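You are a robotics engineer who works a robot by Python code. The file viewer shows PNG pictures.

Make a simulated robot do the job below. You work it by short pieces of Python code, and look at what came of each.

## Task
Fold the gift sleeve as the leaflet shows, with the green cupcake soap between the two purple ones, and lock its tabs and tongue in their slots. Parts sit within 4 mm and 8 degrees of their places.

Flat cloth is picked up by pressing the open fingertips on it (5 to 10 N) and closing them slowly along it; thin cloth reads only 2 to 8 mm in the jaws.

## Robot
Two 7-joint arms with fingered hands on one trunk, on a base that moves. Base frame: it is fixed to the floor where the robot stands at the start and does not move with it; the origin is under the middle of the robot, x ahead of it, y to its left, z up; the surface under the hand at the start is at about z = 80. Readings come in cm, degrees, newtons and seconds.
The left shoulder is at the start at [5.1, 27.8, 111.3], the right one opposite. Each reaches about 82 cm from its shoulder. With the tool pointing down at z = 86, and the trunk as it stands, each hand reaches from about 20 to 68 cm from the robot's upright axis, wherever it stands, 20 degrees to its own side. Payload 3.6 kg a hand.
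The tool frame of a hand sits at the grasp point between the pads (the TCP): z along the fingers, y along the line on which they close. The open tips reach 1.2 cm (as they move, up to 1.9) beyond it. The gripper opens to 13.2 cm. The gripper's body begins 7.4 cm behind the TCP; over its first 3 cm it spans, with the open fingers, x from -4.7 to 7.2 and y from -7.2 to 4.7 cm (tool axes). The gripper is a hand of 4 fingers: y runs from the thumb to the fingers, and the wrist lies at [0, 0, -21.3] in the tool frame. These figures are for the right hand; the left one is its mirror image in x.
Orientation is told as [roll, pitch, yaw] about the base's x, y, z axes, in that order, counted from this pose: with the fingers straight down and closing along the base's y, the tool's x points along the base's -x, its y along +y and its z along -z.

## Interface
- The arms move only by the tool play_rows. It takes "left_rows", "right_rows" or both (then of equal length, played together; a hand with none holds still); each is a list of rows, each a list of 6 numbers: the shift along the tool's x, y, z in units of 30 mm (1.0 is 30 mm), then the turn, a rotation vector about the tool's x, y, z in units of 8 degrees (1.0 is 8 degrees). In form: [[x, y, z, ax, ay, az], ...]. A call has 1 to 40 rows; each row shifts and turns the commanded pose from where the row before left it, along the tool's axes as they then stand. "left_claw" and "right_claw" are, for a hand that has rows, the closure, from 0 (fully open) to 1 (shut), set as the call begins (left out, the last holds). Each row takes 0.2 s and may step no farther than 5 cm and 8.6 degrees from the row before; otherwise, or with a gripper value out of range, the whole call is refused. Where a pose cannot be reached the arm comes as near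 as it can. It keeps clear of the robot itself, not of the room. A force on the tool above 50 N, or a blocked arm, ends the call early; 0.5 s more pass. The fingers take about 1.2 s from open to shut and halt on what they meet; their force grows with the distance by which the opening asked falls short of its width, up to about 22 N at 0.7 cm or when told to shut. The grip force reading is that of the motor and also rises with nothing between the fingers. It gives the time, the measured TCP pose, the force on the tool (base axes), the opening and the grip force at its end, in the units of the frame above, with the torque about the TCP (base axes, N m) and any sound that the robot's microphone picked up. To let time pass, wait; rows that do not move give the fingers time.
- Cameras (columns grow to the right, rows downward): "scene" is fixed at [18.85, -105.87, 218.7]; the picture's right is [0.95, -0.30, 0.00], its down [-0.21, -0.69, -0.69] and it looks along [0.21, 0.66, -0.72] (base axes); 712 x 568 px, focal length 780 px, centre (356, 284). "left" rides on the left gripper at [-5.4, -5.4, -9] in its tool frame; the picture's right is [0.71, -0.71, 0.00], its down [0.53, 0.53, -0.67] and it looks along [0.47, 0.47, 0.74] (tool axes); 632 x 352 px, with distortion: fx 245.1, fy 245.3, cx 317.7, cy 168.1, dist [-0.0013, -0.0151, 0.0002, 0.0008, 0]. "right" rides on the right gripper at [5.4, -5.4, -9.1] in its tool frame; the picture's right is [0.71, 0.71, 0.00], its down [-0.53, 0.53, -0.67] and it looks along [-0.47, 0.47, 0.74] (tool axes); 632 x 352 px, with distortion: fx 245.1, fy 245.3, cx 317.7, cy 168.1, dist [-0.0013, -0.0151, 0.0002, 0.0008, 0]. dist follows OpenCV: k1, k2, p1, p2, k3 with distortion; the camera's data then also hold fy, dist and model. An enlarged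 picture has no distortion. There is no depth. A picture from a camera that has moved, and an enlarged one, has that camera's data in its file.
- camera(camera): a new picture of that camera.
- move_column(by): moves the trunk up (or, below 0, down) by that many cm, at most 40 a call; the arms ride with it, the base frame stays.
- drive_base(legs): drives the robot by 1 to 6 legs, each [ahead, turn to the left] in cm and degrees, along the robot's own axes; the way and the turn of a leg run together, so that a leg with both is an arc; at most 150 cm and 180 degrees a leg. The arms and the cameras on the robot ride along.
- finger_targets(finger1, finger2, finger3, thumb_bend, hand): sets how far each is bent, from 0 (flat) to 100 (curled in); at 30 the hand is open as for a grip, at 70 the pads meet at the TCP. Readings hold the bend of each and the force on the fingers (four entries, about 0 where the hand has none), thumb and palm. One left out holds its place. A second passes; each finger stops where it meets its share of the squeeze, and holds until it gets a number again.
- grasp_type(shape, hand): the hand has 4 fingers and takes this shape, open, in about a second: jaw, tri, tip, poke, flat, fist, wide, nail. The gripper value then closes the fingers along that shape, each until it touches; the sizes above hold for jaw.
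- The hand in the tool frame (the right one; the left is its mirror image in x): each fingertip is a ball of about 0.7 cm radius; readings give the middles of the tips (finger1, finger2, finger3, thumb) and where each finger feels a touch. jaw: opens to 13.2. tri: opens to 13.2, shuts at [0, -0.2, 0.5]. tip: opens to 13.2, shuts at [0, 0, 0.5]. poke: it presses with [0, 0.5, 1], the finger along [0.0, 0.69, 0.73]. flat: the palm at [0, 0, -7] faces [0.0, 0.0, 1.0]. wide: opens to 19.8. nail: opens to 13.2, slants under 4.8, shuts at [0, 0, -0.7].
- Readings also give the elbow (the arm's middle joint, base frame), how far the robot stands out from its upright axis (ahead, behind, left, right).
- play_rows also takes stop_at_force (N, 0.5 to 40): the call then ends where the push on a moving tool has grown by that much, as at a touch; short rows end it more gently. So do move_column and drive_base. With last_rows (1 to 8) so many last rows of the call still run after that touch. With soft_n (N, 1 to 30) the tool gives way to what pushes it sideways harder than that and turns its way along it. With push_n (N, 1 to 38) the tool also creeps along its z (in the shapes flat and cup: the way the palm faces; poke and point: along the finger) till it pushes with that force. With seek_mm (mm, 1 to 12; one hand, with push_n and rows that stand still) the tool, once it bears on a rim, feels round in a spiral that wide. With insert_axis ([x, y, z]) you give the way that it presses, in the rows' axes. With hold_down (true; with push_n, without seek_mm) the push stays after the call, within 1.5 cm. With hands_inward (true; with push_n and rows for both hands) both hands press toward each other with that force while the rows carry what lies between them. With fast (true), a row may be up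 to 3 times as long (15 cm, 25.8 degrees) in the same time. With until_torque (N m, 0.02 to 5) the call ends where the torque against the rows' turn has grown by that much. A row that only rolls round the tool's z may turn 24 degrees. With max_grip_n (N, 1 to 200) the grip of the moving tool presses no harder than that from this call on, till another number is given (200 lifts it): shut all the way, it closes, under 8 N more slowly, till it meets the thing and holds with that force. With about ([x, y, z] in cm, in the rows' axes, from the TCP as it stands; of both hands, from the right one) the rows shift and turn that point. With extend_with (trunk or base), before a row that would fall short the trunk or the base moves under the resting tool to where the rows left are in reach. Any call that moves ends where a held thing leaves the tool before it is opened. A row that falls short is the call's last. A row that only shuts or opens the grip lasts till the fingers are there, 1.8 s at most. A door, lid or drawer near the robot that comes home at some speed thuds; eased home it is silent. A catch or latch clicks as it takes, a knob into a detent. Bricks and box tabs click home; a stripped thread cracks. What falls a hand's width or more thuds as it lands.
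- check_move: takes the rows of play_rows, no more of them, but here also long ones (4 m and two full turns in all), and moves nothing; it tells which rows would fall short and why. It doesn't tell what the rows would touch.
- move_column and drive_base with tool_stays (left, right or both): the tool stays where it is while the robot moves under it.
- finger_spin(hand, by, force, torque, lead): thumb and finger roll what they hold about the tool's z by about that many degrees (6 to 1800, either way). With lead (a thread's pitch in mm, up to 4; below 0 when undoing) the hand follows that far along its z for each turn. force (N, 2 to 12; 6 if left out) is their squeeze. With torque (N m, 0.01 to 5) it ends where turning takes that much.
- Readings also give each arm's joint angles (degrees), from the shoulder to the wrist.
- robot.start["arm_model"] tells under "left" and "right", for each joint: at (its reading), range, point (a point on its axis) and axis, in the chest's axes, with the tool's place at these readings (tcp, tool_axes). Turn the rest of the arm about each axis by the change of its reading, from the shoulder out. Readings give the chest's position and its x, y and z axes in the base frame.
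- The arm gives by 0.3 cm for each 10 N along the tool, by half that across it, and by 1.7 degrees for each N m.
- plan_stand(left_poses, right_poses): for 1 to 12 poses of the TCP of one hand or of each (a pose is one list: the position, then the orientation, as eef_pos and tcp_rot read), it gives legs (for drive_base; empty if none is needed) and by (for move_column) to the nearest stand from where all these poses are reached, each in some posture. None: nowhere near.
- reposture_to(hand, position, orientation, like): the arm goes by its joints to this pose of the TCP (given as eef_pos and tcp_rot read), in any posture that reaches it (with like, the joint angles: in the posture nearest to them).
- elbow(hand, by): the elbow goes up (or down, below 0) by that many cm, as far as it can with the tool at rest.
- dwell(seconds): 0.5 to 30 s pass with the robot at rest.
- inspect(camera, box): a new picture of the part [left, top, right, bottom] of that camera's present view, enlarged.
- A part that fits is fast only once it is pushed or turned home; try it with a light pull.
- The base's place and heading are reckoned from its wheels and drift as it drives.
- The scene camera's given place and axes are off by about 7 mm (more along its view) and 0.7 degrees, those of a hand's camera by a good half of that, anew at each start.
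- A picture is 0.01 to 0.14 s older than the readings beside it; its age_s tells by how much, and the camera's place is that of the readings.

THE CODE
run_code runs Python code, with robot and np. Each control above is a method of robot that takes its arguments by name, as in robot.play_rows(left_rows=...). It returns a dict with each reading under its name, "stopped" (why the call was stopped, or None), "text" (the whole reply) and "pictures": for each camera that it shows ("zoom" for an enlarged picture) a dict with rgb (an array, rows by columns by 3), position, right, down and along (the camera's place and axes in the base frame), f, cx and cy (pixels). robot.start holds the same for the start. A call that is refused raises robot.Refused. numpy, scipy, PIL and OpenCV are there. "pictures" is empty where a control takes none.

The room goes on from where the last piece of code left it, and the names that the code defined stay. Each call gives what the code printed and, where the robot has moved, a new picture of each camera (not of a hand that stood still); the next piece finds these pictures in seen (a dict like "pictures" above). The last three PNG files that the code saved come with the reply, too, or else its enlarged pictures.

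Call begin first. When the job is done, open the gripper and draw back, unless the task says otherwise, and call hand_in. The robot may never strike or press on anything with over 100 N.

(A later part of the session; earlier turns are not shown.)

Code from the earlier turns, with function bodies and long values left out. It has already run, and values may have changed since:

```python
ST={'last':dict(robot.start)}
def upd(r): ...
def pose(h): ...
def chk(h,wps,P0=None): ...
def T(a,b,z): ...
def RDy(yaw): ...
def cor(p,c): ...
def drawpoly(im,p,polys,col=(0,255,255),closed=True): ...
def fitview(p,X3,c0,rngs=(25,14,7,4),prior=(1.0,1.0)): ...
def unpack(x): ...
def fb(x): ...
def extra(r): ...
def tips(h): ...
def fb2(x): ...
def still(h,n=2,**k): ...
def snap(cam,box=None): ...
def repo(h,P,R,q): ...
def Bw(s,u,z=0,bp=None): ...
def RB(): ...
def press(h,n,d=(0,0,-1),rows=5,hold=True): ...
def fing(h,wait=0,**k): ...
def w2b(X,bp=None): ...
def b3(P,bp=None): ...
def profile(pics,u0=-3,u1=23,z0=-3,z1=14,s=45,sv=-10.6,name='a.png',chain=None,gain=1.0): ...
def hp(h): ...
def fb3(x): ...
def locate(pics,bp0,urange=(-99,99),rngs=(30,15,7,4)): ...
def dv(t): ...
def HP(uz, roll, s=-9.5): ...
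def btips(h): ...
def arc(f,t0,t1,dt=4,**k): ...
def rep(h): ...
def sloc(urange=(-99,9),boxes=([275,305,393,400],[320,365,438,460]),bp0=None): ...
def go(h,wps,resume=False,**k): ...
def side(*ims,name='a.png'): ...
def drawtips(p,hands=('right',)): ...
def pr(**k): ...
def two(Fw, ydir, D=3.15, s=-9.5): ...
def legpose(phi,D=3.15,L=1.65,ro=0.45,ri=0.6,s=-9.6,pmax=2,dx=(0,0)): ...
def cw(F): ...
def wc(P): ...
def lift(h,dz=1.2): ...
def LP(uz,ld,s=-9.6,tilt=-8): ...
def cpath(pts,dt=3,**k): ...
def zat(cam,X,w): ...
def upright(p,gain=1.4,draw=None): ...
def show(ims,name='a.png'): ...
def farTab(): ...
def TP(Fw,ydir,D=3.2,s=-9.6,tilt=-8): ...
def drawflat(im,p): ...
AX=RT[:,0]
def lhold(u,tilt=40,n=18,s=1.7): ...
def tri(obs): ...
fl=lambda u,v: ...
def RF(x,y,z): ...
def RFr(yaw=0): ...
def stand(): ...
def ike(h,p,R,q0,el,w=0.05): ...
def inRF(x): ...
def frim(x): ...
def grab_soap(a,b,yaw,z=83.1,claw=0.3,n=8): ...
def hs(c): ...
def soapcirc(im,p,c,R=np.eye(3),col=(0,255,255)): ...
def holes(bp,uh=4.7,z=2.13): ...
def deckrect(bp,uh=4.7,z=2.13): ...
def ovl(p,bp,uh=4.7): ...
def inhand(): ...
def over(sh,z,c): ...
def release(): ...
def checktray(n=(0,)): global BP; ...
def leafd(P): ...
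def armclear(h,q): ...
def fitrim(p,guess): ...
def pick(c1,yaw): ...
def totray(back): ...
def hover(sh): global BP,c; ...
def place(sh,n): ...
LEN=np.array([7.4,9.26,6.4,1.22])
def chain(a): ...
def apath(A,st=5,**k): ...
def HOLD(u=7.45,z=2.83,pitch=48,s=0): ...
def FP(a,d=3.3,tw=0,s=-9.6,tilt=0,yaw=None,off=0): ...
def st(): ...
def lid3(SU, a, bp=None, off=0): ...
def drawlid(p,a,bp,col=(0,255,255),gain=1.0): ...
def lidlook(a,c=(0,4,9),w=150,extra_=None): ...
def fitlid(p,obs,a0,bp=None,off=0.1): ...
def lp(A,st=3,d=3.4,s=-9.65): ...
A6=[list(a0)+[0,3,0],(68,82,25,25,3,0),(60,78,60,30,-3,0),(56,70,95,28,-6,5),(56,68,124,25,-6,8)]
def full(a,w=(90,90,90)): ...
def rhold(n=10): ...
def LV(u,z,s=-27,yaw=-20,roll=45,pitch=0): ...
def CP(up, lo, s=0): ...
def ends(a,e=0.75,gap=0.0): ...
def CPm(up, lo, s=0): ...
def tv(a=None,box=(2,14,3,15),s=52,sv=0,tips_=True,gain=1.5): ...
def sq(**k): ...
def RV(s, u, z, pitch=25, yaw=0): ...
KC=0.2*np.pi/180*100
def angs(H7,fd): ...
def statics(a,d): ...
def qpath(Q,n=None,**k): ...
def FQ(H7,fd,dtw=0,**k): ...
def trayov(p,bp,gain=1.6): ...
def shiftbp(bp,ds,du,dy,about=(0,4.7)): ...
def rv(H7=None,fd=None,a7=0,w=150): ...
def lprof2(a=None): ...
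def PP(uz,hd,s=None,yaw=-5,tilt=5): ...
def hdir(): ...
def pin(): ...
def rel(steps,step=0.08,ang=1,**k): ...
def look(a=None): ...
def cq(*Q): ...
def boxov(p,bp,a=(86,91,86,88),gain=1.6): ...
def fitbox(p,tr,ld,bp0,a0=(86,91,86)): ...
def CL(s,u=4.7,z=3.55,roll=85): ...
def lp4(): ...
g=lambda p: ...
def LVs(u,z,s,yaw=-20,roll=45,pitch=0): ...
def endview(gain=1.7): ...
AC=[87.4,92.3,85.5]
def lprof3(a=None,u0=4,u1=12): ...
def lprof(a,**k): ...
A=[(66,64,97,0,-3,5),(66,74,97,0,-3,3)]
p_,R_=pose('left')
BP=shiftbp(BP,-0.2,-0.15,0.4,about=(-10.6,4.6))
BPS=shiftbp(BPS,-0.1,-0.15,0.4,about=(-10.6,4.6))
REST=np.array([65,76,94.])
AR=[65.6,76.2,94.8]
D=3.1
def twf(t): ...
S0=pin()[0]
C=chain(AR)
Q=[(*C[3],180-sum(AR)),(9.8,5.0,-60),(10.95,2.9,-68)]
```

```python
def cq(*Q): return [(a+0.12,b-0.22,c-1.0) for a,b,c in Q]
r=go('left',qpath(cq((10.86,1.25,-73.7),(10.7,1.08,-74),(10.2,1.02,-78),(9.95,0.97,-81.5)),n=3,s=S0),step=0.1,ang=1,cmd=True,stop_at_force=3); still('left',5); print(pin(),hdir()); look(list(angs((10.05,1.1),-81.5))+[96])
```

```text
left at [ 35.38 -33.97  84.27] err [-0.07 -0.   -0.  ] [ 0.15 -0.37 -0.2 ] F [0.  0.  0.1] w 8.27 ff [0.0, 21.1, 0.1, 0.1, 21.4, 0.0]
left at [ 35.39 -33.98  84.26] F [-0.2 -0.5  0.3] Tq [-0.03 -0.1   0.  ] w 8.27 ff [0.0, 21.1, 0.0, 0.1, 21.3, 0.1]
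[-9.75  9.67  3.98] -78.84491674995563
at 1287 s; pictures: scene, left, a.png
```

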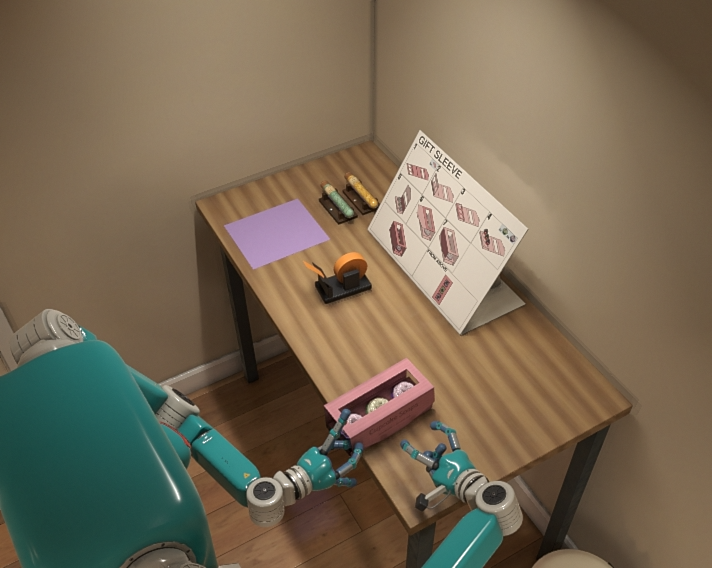

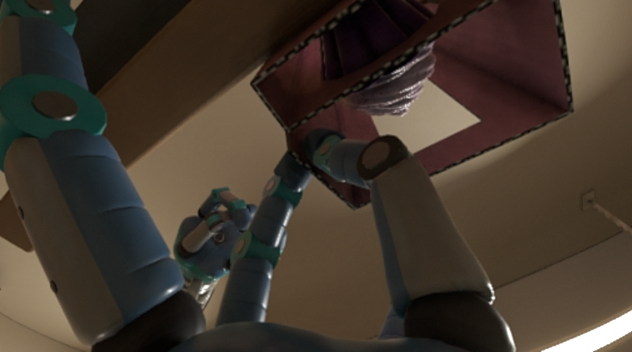

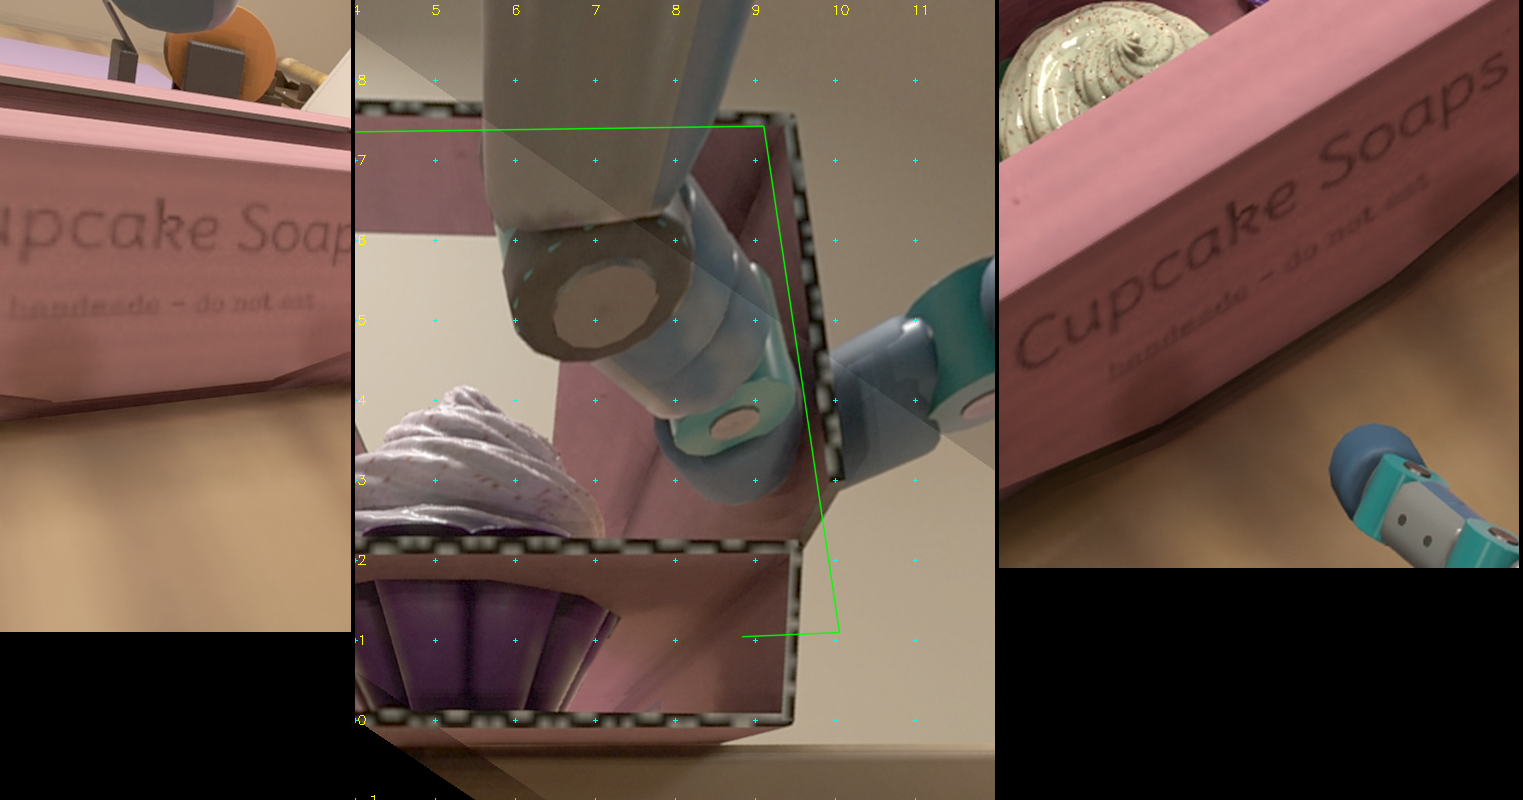

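```python
import inspect as _i
print(BP,S0)
try:
    print(st())
except Exception as e: print(e)
```

```text
[ 44.61 -23.44  80.2    5.1 ] -9.567747260967652
   L tips [[-9.69, 10.1, 4.03], [-9.81, 9.24, 3.93]] tool [-0.07, 0.44, 0.41] [-0.02, -0.43, 0.36] R ff [0.1, 0.1, 0.1, 0.1, 0.1, 0.1] R tips [[-4.68, 18.95, 11.58], [2.12, 19.06, 11.63]]
None
at 1287 s; pictures: none, as the robot has not moved
```

```python
print(D,S0,pin(),hdir())
look()
```

```text
3.1 -9.567747260967652 [-9.75  9.67  3.98] -78.84491674995563
at 1287 s; pictures: a.png
```

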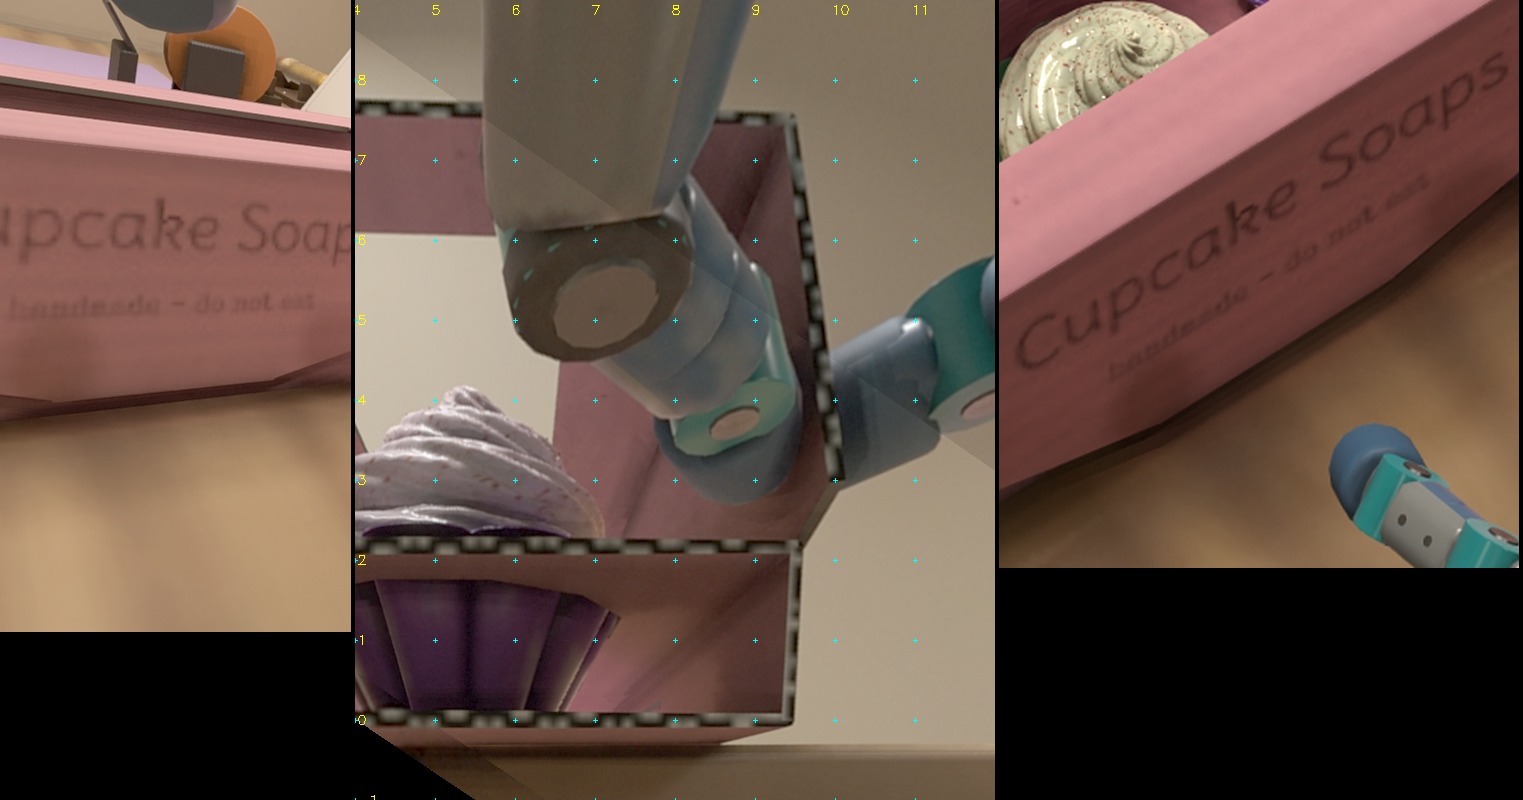

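```python
r=go('left',qpath(cq((9.95,0.97,-81.5),(9.75,0.95,-84.5),(9.55,0.93,-87.5)),n=4,s=S0),step=0.08,ang=1,cmd=True,stop_at_force=4); still('left',5); print(pin(),hdir()); look()
```

```text
left at [ 35.42 -33.98  84.26] err [-0.03 -0.06  0.01] [-0.07 -0.17 -0.01] F [-1.7  0.3  0.6] w 8.27 ff [0.0, 21.1, 0.1, 0.0, 21.3, 0.0]
  > heard: click, click
left at [ 35.42 -33.98  84.26] F [ 0.6  0.1 -0.2] Tq [-0.03 -0.08 -0.04] w 8.27 ff [0.0, 21.2, 0.0, 0.0, 21.1, 0.0]
[-9.72  9.66  3.98] -87.65473831239633
at 1292 s; pictures: scene, left, a.png
```

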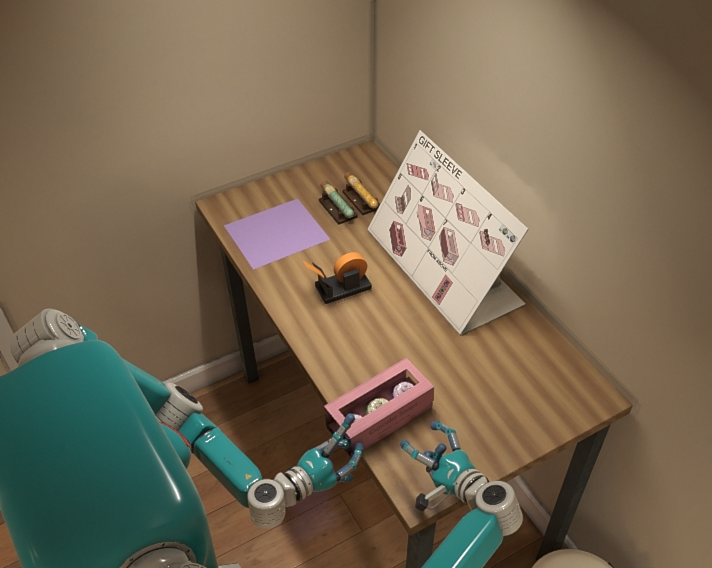

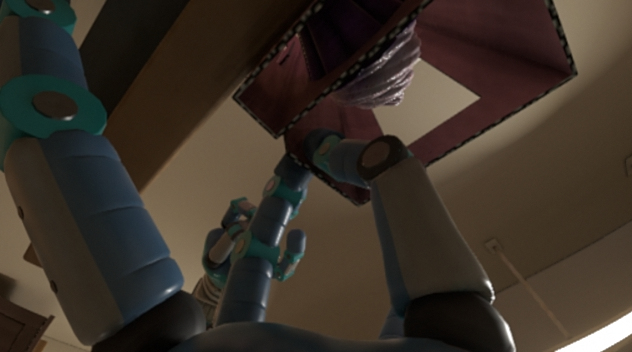

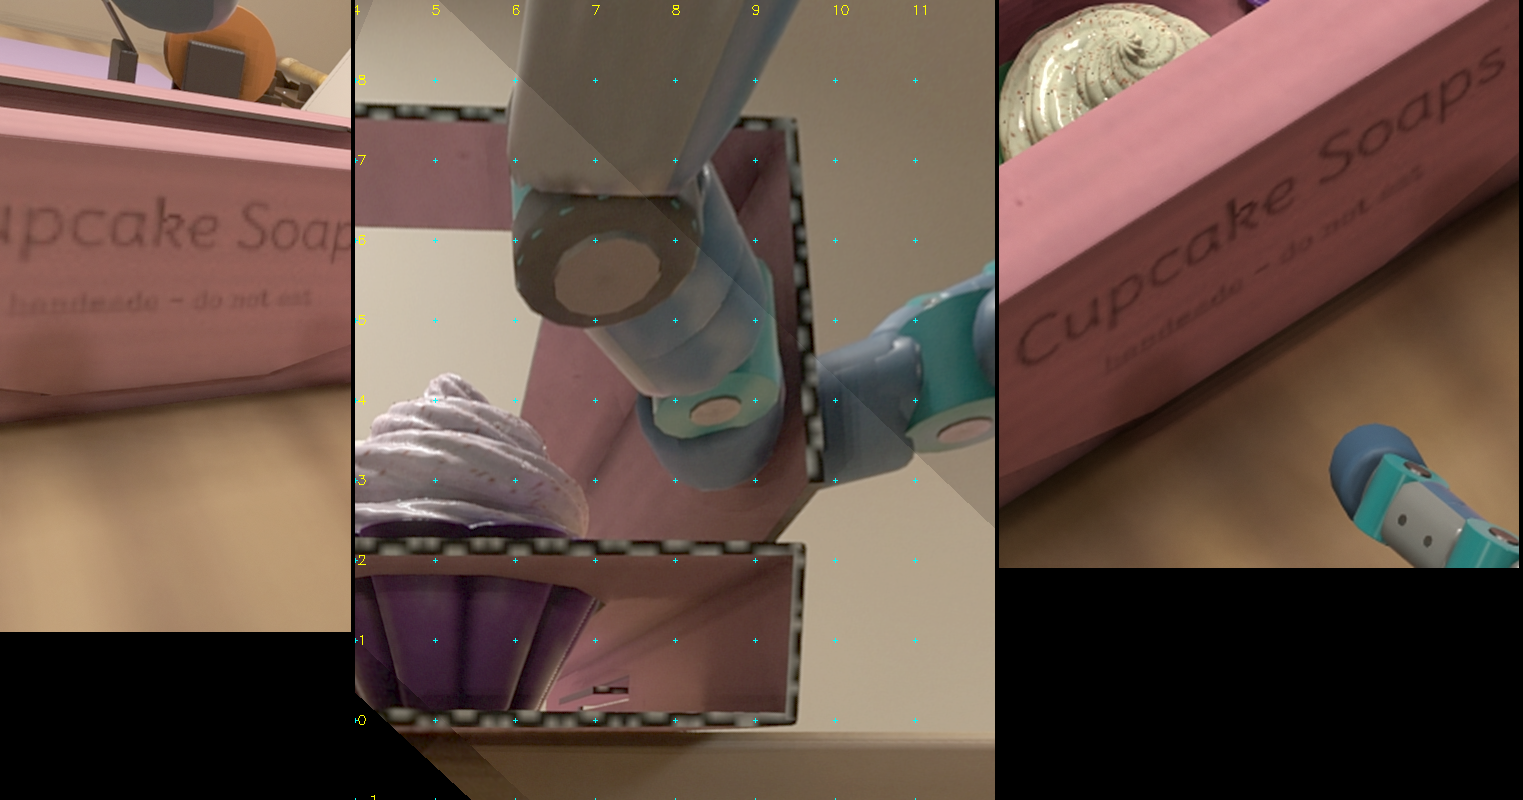

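```python
r=go('left',qpath(cq((9.55,0.93,-87.5),(9.38,0.92,-90)),n=4,s=S0),step=0.08,ang=1,cmd=True,stop_at_force=4); still('left',5); print(pin(),hdir()); look()
```

```text
left at [ 35.34 -33.95  84.16] err [-0.1  -0.05 -0.08] [-0.14 -0.31  0.03] F [ 0.5 -0.2  0. ] w 8.27 ff [0.0, 21.1, 0.0, 0.0, 21.2, 0.1]
left at [ 35.32 -33.97  84.17] F [ 0.1  0.4 -0.2] Tq [-0.06 -0.04  0.01] w 8.27 ff [0.1, 21.0, 0.1, 0.0, 21.4, 0.0]
[-9.81  9.63  3.89] -91.09862484042301
at 1294 s; pictures: scene, left, a.png
```

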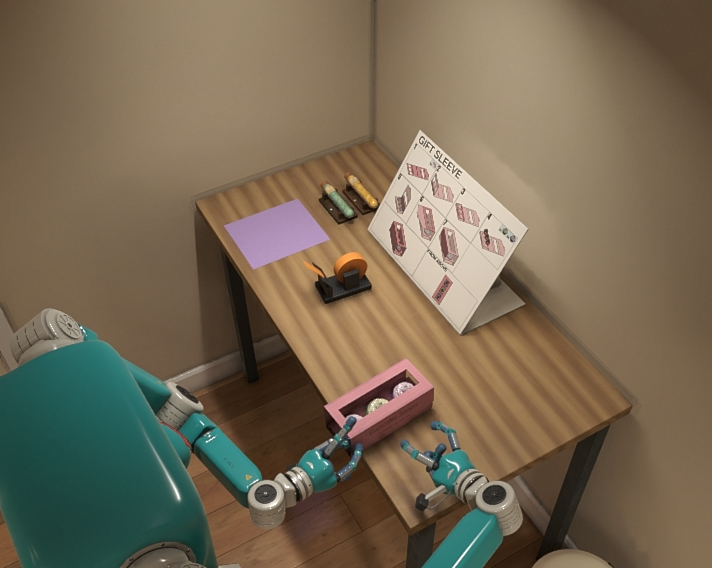

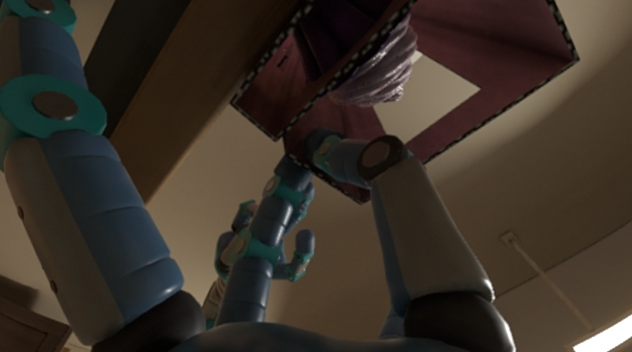

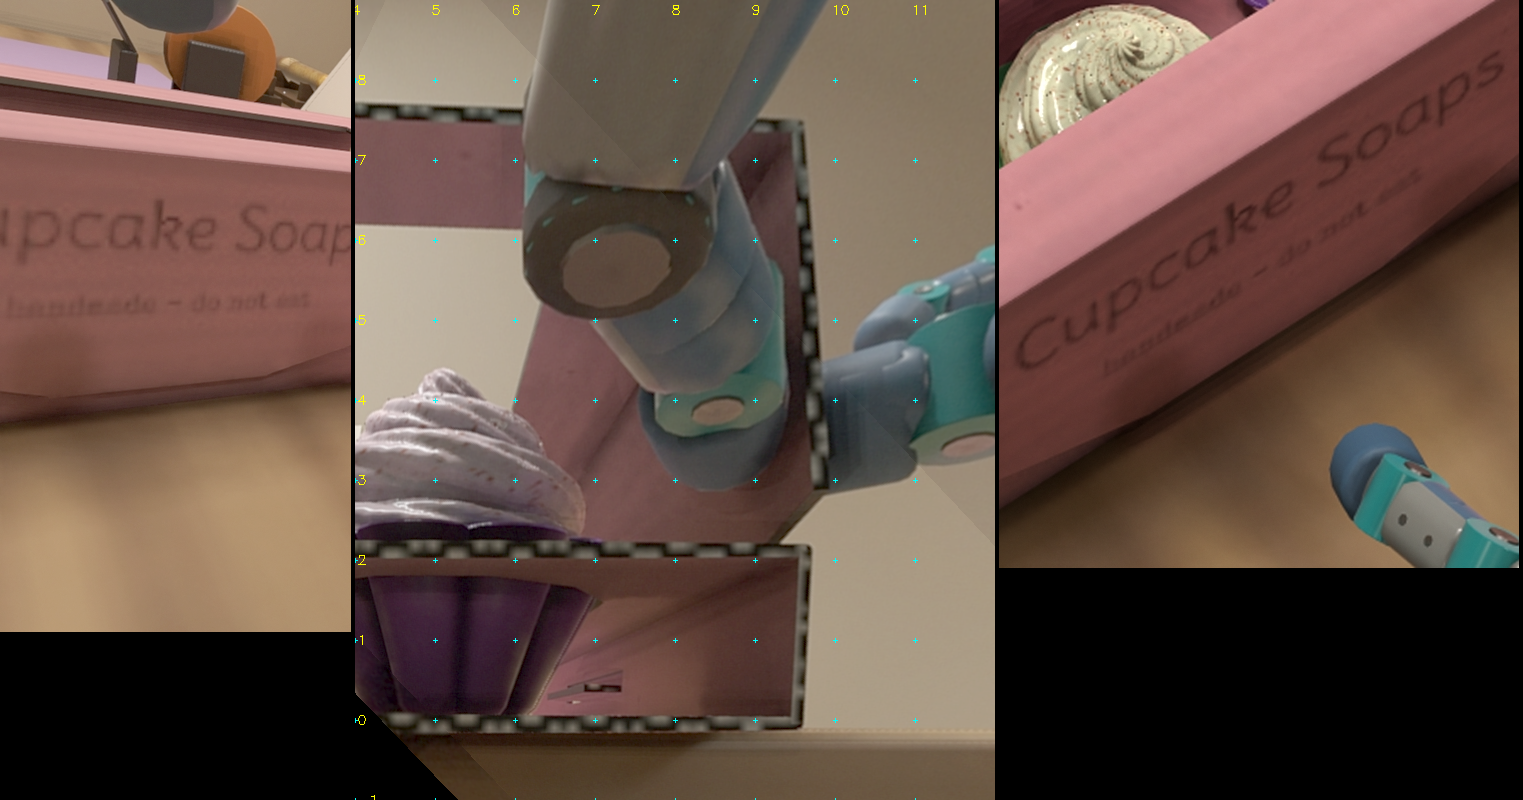

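```python
fing('left',wait=1.5,finger2=63,thumb_bend=65); st(); look()
```

```text
left tips [[-9.62, 0.0, -0.93], [0.0, 1.91, 0.52], [9.96, -0.06, -1.17], [0.04, -1.49, 0.49]] bend [6.0, 63.0, 0.0, 65.0] ff [0.1, 0.0, 0.0, 0.1, 0.0, 0.1]
   L tips [[-9.48, 11.48, 3.89], [-9.8, 8.1, 4.03]] tool [0.0, 1.91, 0.52] [0.04, -1.49, 0.49] R ff [0.0, 0.1, 0.0, 0.1, 0.0, 0.0] R tips [[-4.68, 18.96, 11.59], [2.12, 19.06, 11.63]]
at 1297 s; pictures: scene, a.png
```

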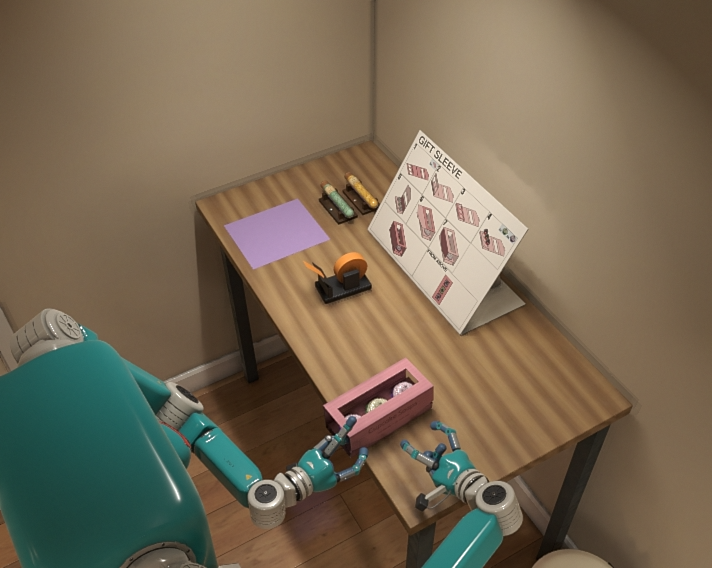

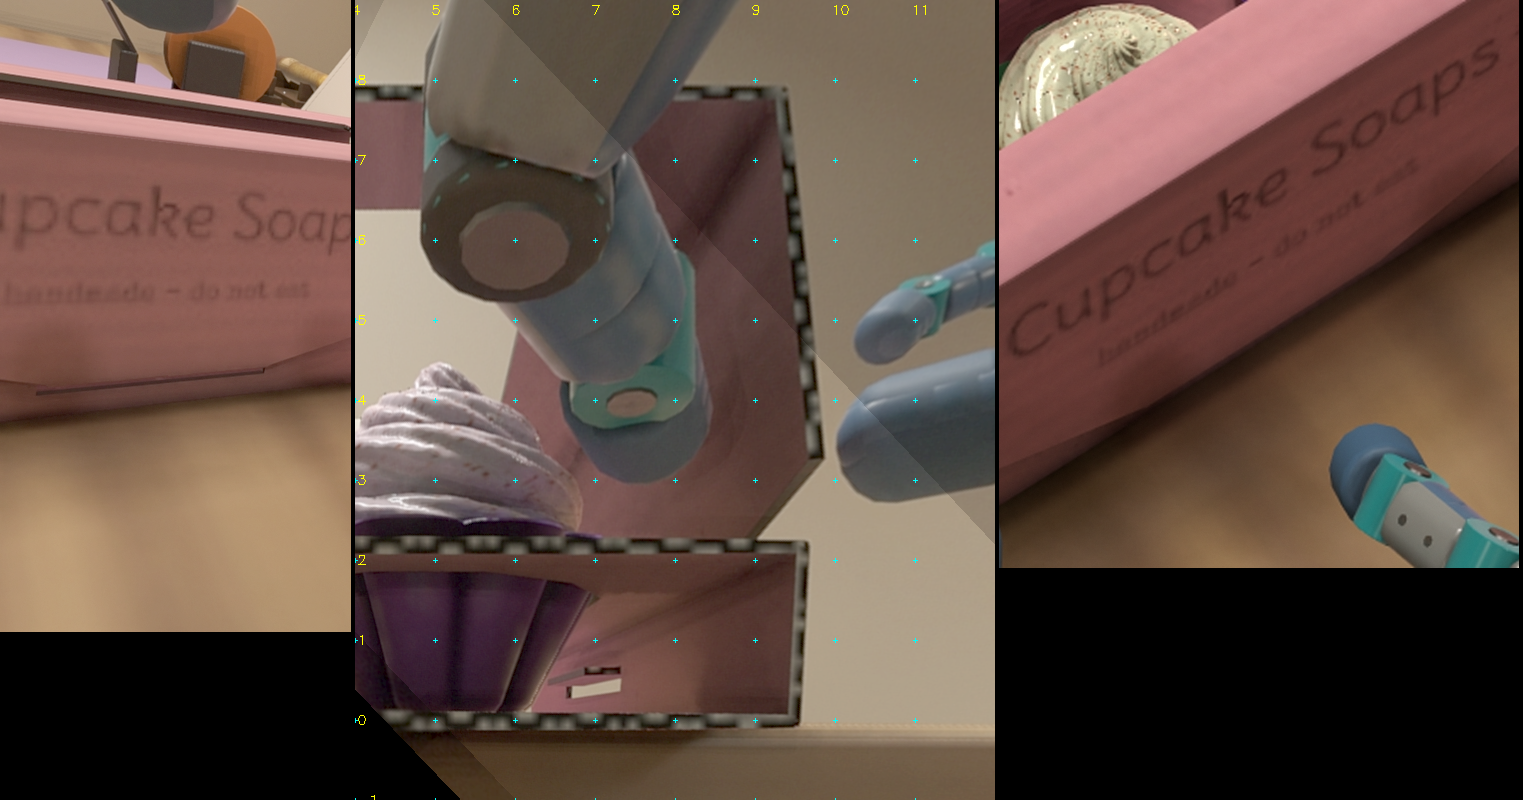

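```python
P,R=pose('left'); sax=RB()@AX
print(sax)
go('left',[(P-3*sax,R),(P-9*sax,R)],step=0.5,ang=3,stop_at_force=4)
print(btips('left').round(1))
W=LVs(5.5,3.0,-29.5,yaw=-24)
print(w2b(W[0]),w2b(pose('left')[0]))
print(chk('left',[W]))
```

```text
[0.95 0.3  0.  ]
left at [ 26.29 -34.94  84.33] err [-0.09 -0.21  0.14] [-0.06 -0.09  0.1 ] F [-0.1  0.2 -0.8] w 8.37 ff [0.0, 0.1, 0.2, 0.0, 0.1, 0.0]
[[-21.    9.7  -5.4]
 [-18.6  11.7   4. ]
 [-19.6  10.1  14.2]
 [-18.9   8.3   4.2]]
front-most tip s -15.6
[-18.17   2.18   3.  ] [-19.27   9.83   4.13]
every row is in reach
left fingertips at the last pose, as now bent (base frame): [[30.2, -27.4, 90.0], [32.6, -19.5, 84.5], [31.6, -13.6, 76.2], [32.4, -21.9, 82.1]]
{'stopped': None, 'text': 'every row is in reach\nleft fingertips at the last pose, as now bent (base frame): [[30.2, -27.4, 90.0], [32.6, -19.5, 84.5], [31.6, -13.6, 76.2], [32.4, -21.9, 82.1]]', 'every row is in reach': '', 'left fingertips at the last pose, as now bent (base frame)': [[30.2, -27.4, 90.0], [32.6, -19.5, 84.5], [31.6, -13.6, 76.2], [32.4, -21.9, 82.1]], 'pictures': {}}
at 1301 s; pictures: scene, left
```

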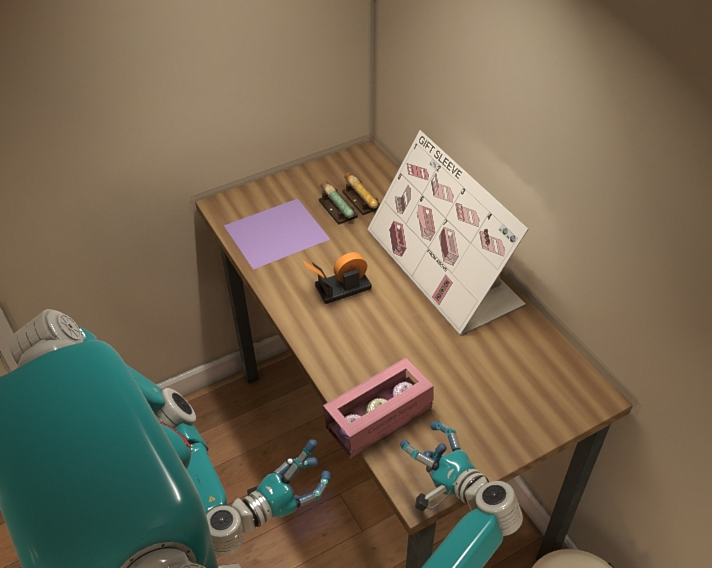

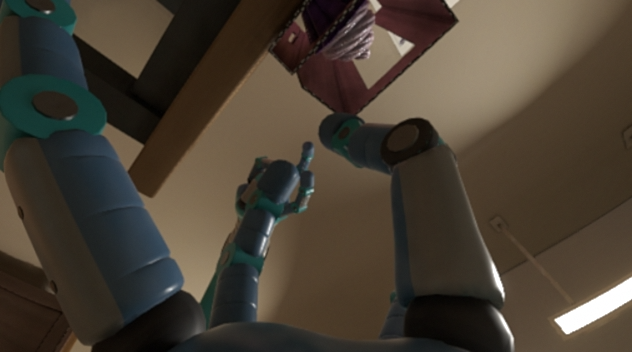

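```python
go('left',[W],step=1.0,ang=4,stop_at_force=4); still('left',3)
im,pz=endview(); show([im])
```

```text
left at [ 26.82 -27.07  83.17] err [ 0.11  0.16 -0.03] [-0.03  0.23 -0.01] F [0.3 0.3 0.5] w 8.37 ff [0.0, 0.0, 0.0, 0.0, 0.0, 0.0]
left at [ 26.8  -27.09  83.18] F [-0.5  0.6  0.5] Tq [-0.02 -0.03  0.02] w 8.37 ff [0.0, 0.0, 0.0, 0.1, 0.0, 0.0]
at 1309 s; pictures: scene, left, a.png
```

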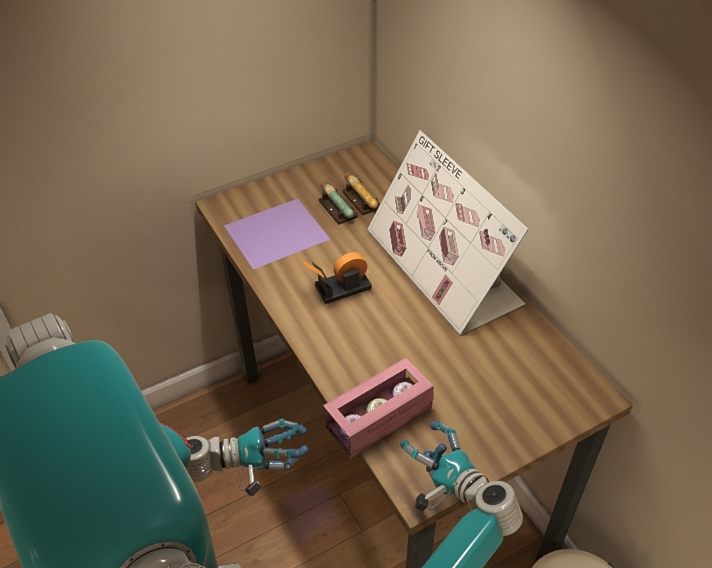

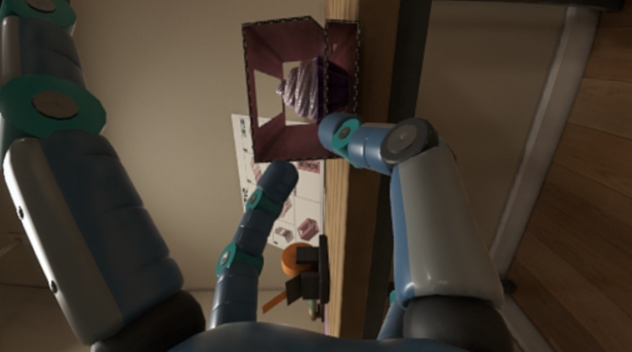

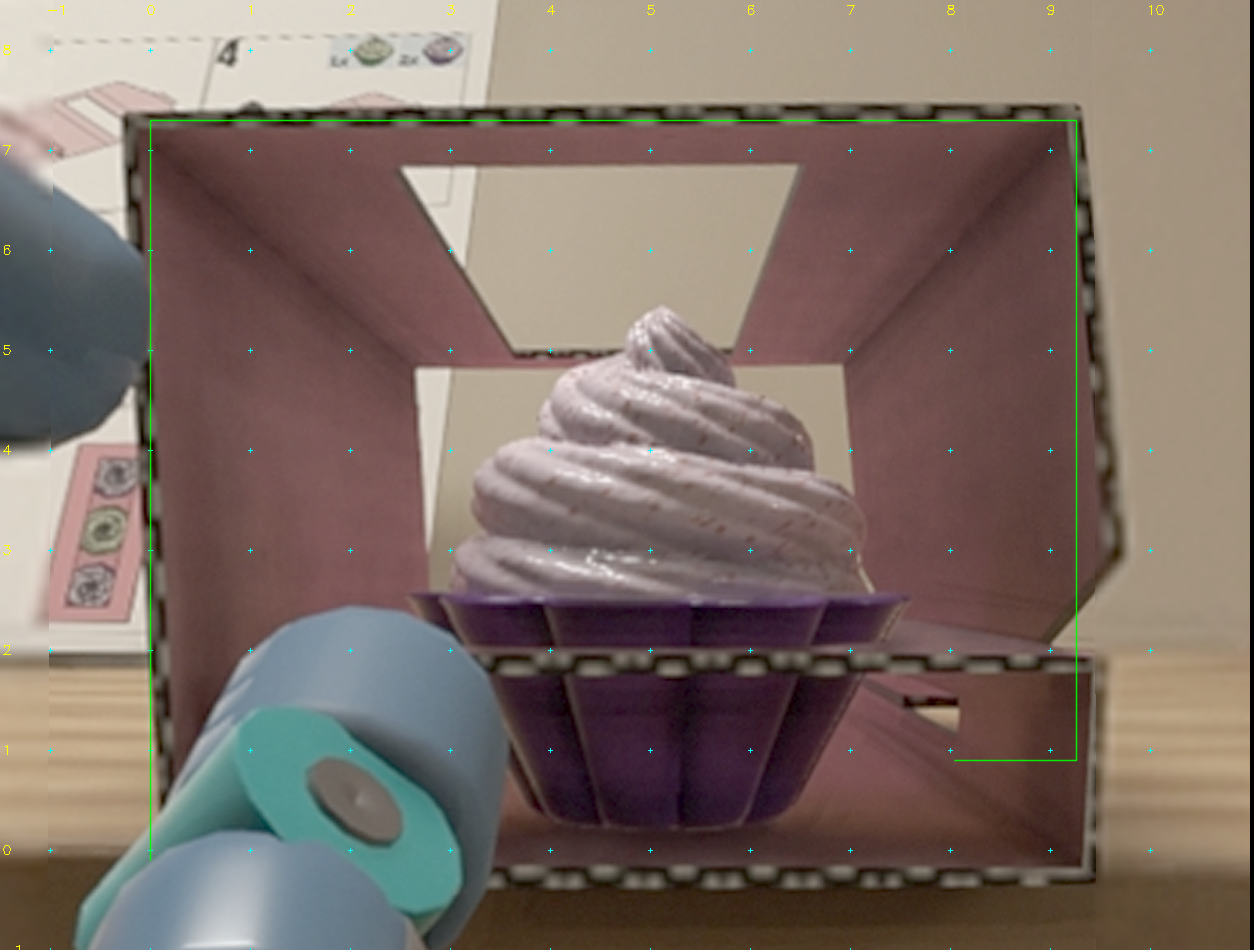

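```python
print(KC,REST,LEN)
z=snap('scene',[360,120,540,340]); 
a=zat('left',b3([-3,8.6,1.0]),70)
show([z['rgb'],a['rgb']])
```

```text
0.3490658503988659 [65. 76. 94.] [7.4  9.26 6.4  1.22]
at 1309 s; pictures: a.png
```

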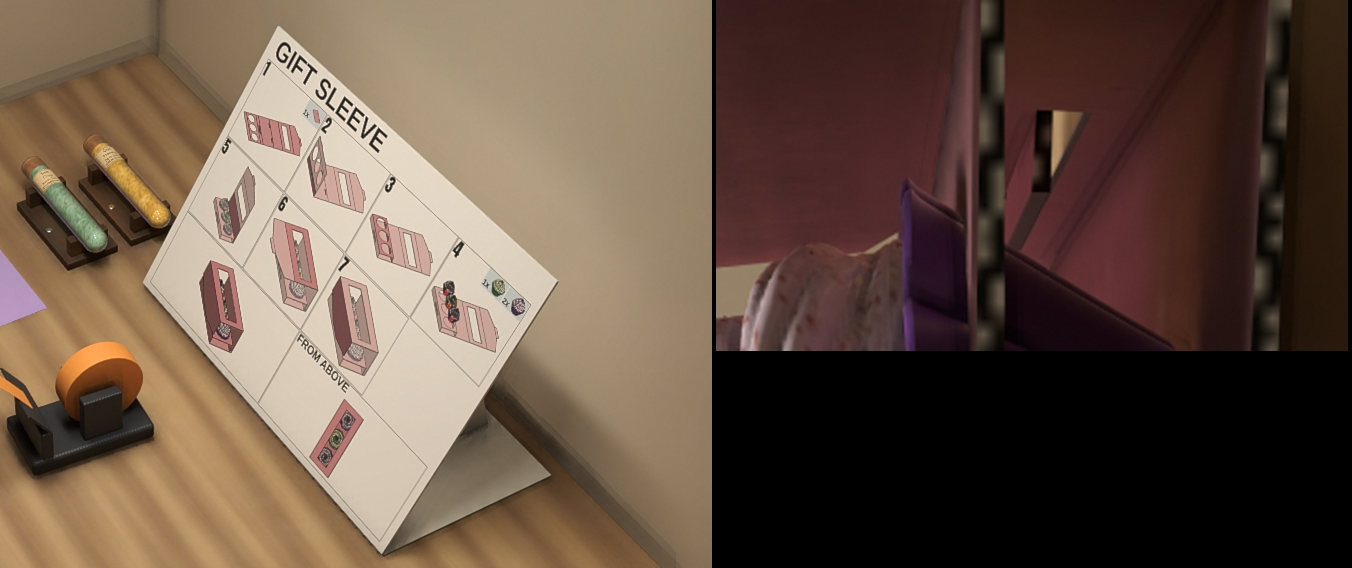

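```python
fing('left',wait=2,finger2=45,thumb_bend=45); print(btips('left').round(1))
im,pz=endview(); show([im])
```

```text
left tips [[-9.62, 0.0, -0.93], [0.03, 4.78, 0.44], [9.96, -0.06, -1.17], [-0.03, -4.76, 0.48]] bend [6.0, 45.0, 0.0, 45.0] ff [0.0, 0.1, 0.0, 0.0, 0.0, 0.0]
[[-21.7   7.9   9.8]
 [-16.3  -0.9   6.3]
 [-16.3  -4.8  -4.1]
 [-19.    5.3  -0.4]]
at 1312 s; pictures: scene, left, a.png
```

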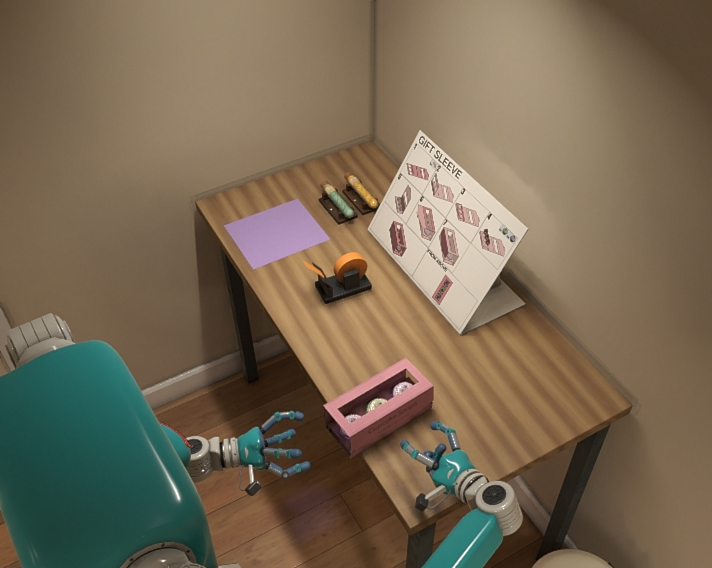

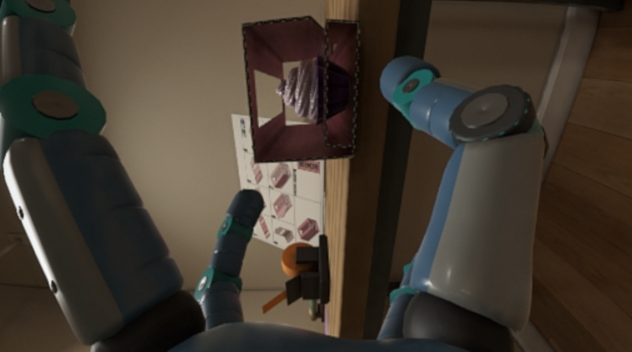

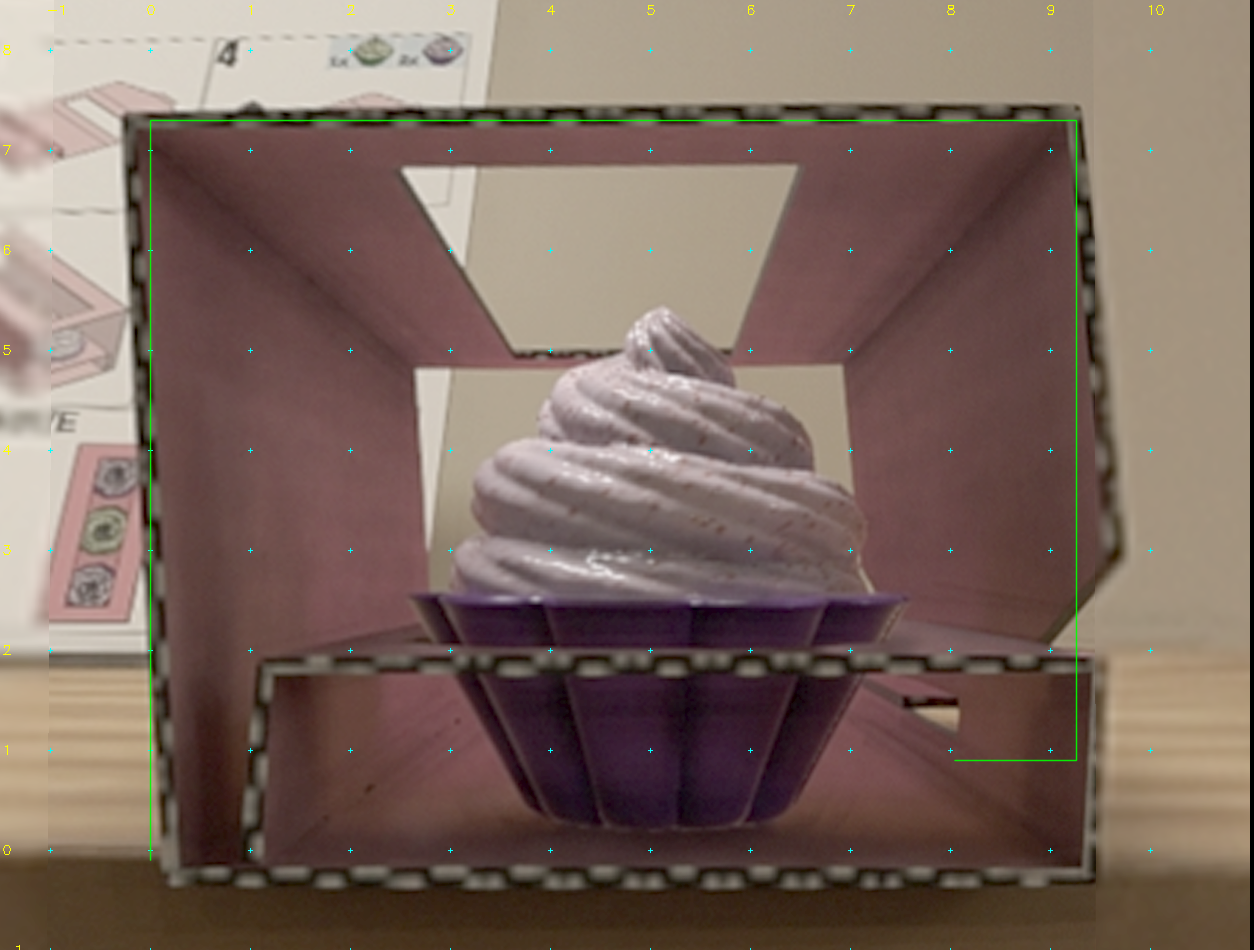

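```python
print('A6',A6,'AC',AC,'AR',AR)
ks=sorted({_i.getsourcefile(globals()[f]) or globals()[f].__code__.co_filename for f in ['FP','chain','statics','HOLD','cq']}); print(ks)
```

```text
A6 [[np.float64(69.24004103613139), np.float64(75.80366307955883), np.float64(0.7419645545508498), 0, 3, 0], (68, 82, 25, 25, 3, 0), (60, 78, 60, 30, -3, 0), (56, 70, 95, 28, -6, 5), (56, 68, 124, 25, -6, 8)] AC [87.4, 92.3, 85.5] AR [65.6, 76.2, 94.8]
['code109', 'code111', 'code115', 'code143', 'code182']
at 1312 s; pictures: none, as the robot has not moved
```

```python
pS=snap('scene',[305,345,455,465]); pR=snap('right',[200,0,440,200])
print(BP,BPS)
show([(255*(pS['rgb']/255.)**(1/1.5)).astype(np.uint8),boxov(pS,BPS,(87,92.4,85,96))],'a.png')
show([boxov(pR,BP,(87,92.4,85,96))],'b.png')
```

```text
[ 44.61 -23.44  80.2    5.1 ] [ 44.91 -22.93  80.2    4.9 ]
at 1312 s; pictures: a.png, b.png
```

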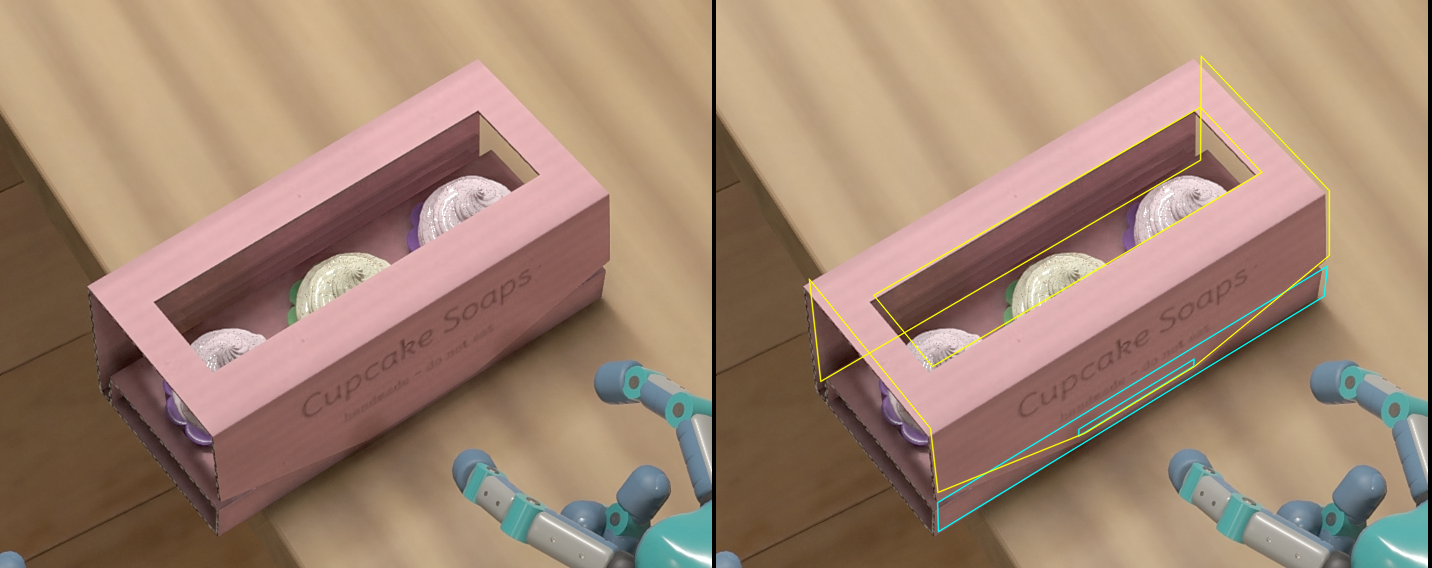

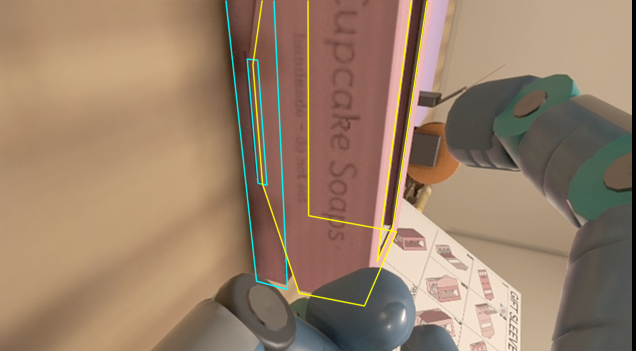

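```python
BP=shiftbp(BP,-0.28,0.06,0.35); BPS=shiftbp(BPS,-0.28,0.03,0.35)
p_,R_=pose('right'); print(w2b(p_))
def TOP(s,u,z):
    R=RB()@RDy(-45); return (b3([s,u,z])-R@np.array([0,0,0.5]),R)
W=[(p_+T(0,0,6),R_),TOP(0,12,19),TOP(0,4.55,14)]
r=chk('right',W+[TOP(0,4.55,8),TOP(5,4.55,8),TOP(5,4.55,18)])
```

```text
[-1.1  20.71  8.7 ]
right hand would fall short: row 7, 8 (row 7: the arm would meet the robot's body; short by 4.3 cm and 0.0 degrees; no clear posture reaches the last pose from here; it does with the base 10.0 cm ahead and 0.0 to the left; it does with the tool turned by [27.0, -14.0, 0.0] degrees about the base axes; with extend_with the robot looks for a place from which the rows are in reach)
right fingertips at the last pose, as now bent (base frame): [[50.1, -14.0, 98.2], [56.6, -11.9, 98.3], [53.1, -15.5, 101.5], [55.6, -14.0, 102.6]]
at 1312 s; pictures: scene
```

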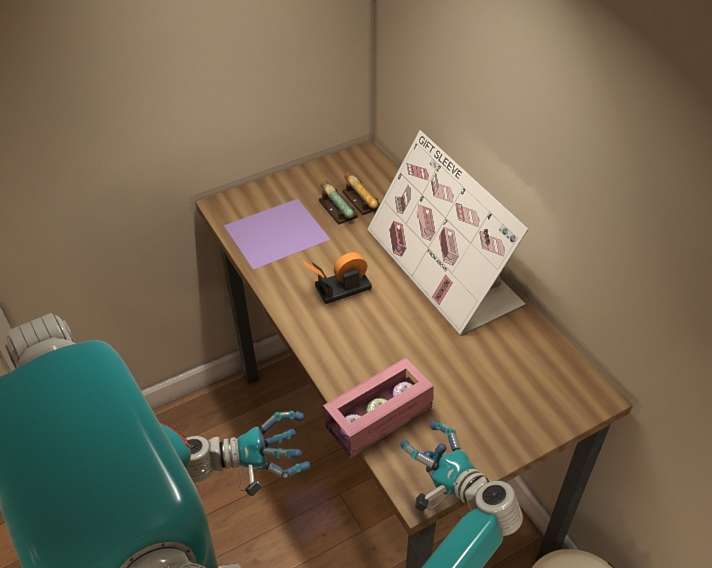

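```python
print(stand(), ST['last']['right_joint angles'])
W=[(p_+T(0,0,6),R_),TOP(-3,13,16),TOP(-3,4.55,12.5)]
r=chk('right',W)
r=chk('right',W+[TOP(-3,4.55,8),TOP(2,4.55,8)])
r=chk('right',W+[TOP(-3,4.55,8),TOP(2,4.55,8),TOP(2,4.55,12)])
```

```text
(np.float64(-12.18097156534943), np.float64(-32.67658537430355), 3.5) [49.2, 33.8, -27.9, 58.1, 114.5, -78.0, -36.8]
every row is in reach
right fingertips at the last pose, as now bent (base frame): [[42.5, -16.5, 92.7], [48.9, -14.4, 92.8], [45.4, -18.0, 96.0], [47.9, -16.4, 97.1]]
right hand would fall short: row 7 (row 7: the arm would meet the robot's body; short by 1.3 cm and 0.0 degrees; no clear posture reaches the last pose from here; it does with the base 10.0 cm ahead and 0.0 to the left; it does with the tool turned by [27.0, -14.0, 0.0] degrees about the base axes; with extend_with the robot looks for a place from which the rows are in reach)
right fingertips at the last pose, as now bent (base frame): [[47.2, -14.9, 88.2], [53.6, -12.8, 88.3], [50.2, -16.4, 91.5], [52.6, -14.9, 92.6]]
right hand would fall short: row 7, 8 (row 7: the arm would meet the robot's body; short by 1.3 cm and 0.0 degrees; no clear posture reaches the last pose from here; it does with the base 10.0 cm ahead and 0.0 to the left; it does with the tool turned by [13.0, -7.0, 0.0] degrees about the base axes; with extend_with the robot looks for a place from which the rows are in reach)
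right fingertips at the last pose, as now bent (base frame): [[47.2, -14.9, 92.2], [53.7, -12.8, 92.3], [50.2, -16.4, 95.5], [52.7, -14.9, 96.6]]
at 1312 s; pictures: scene
```

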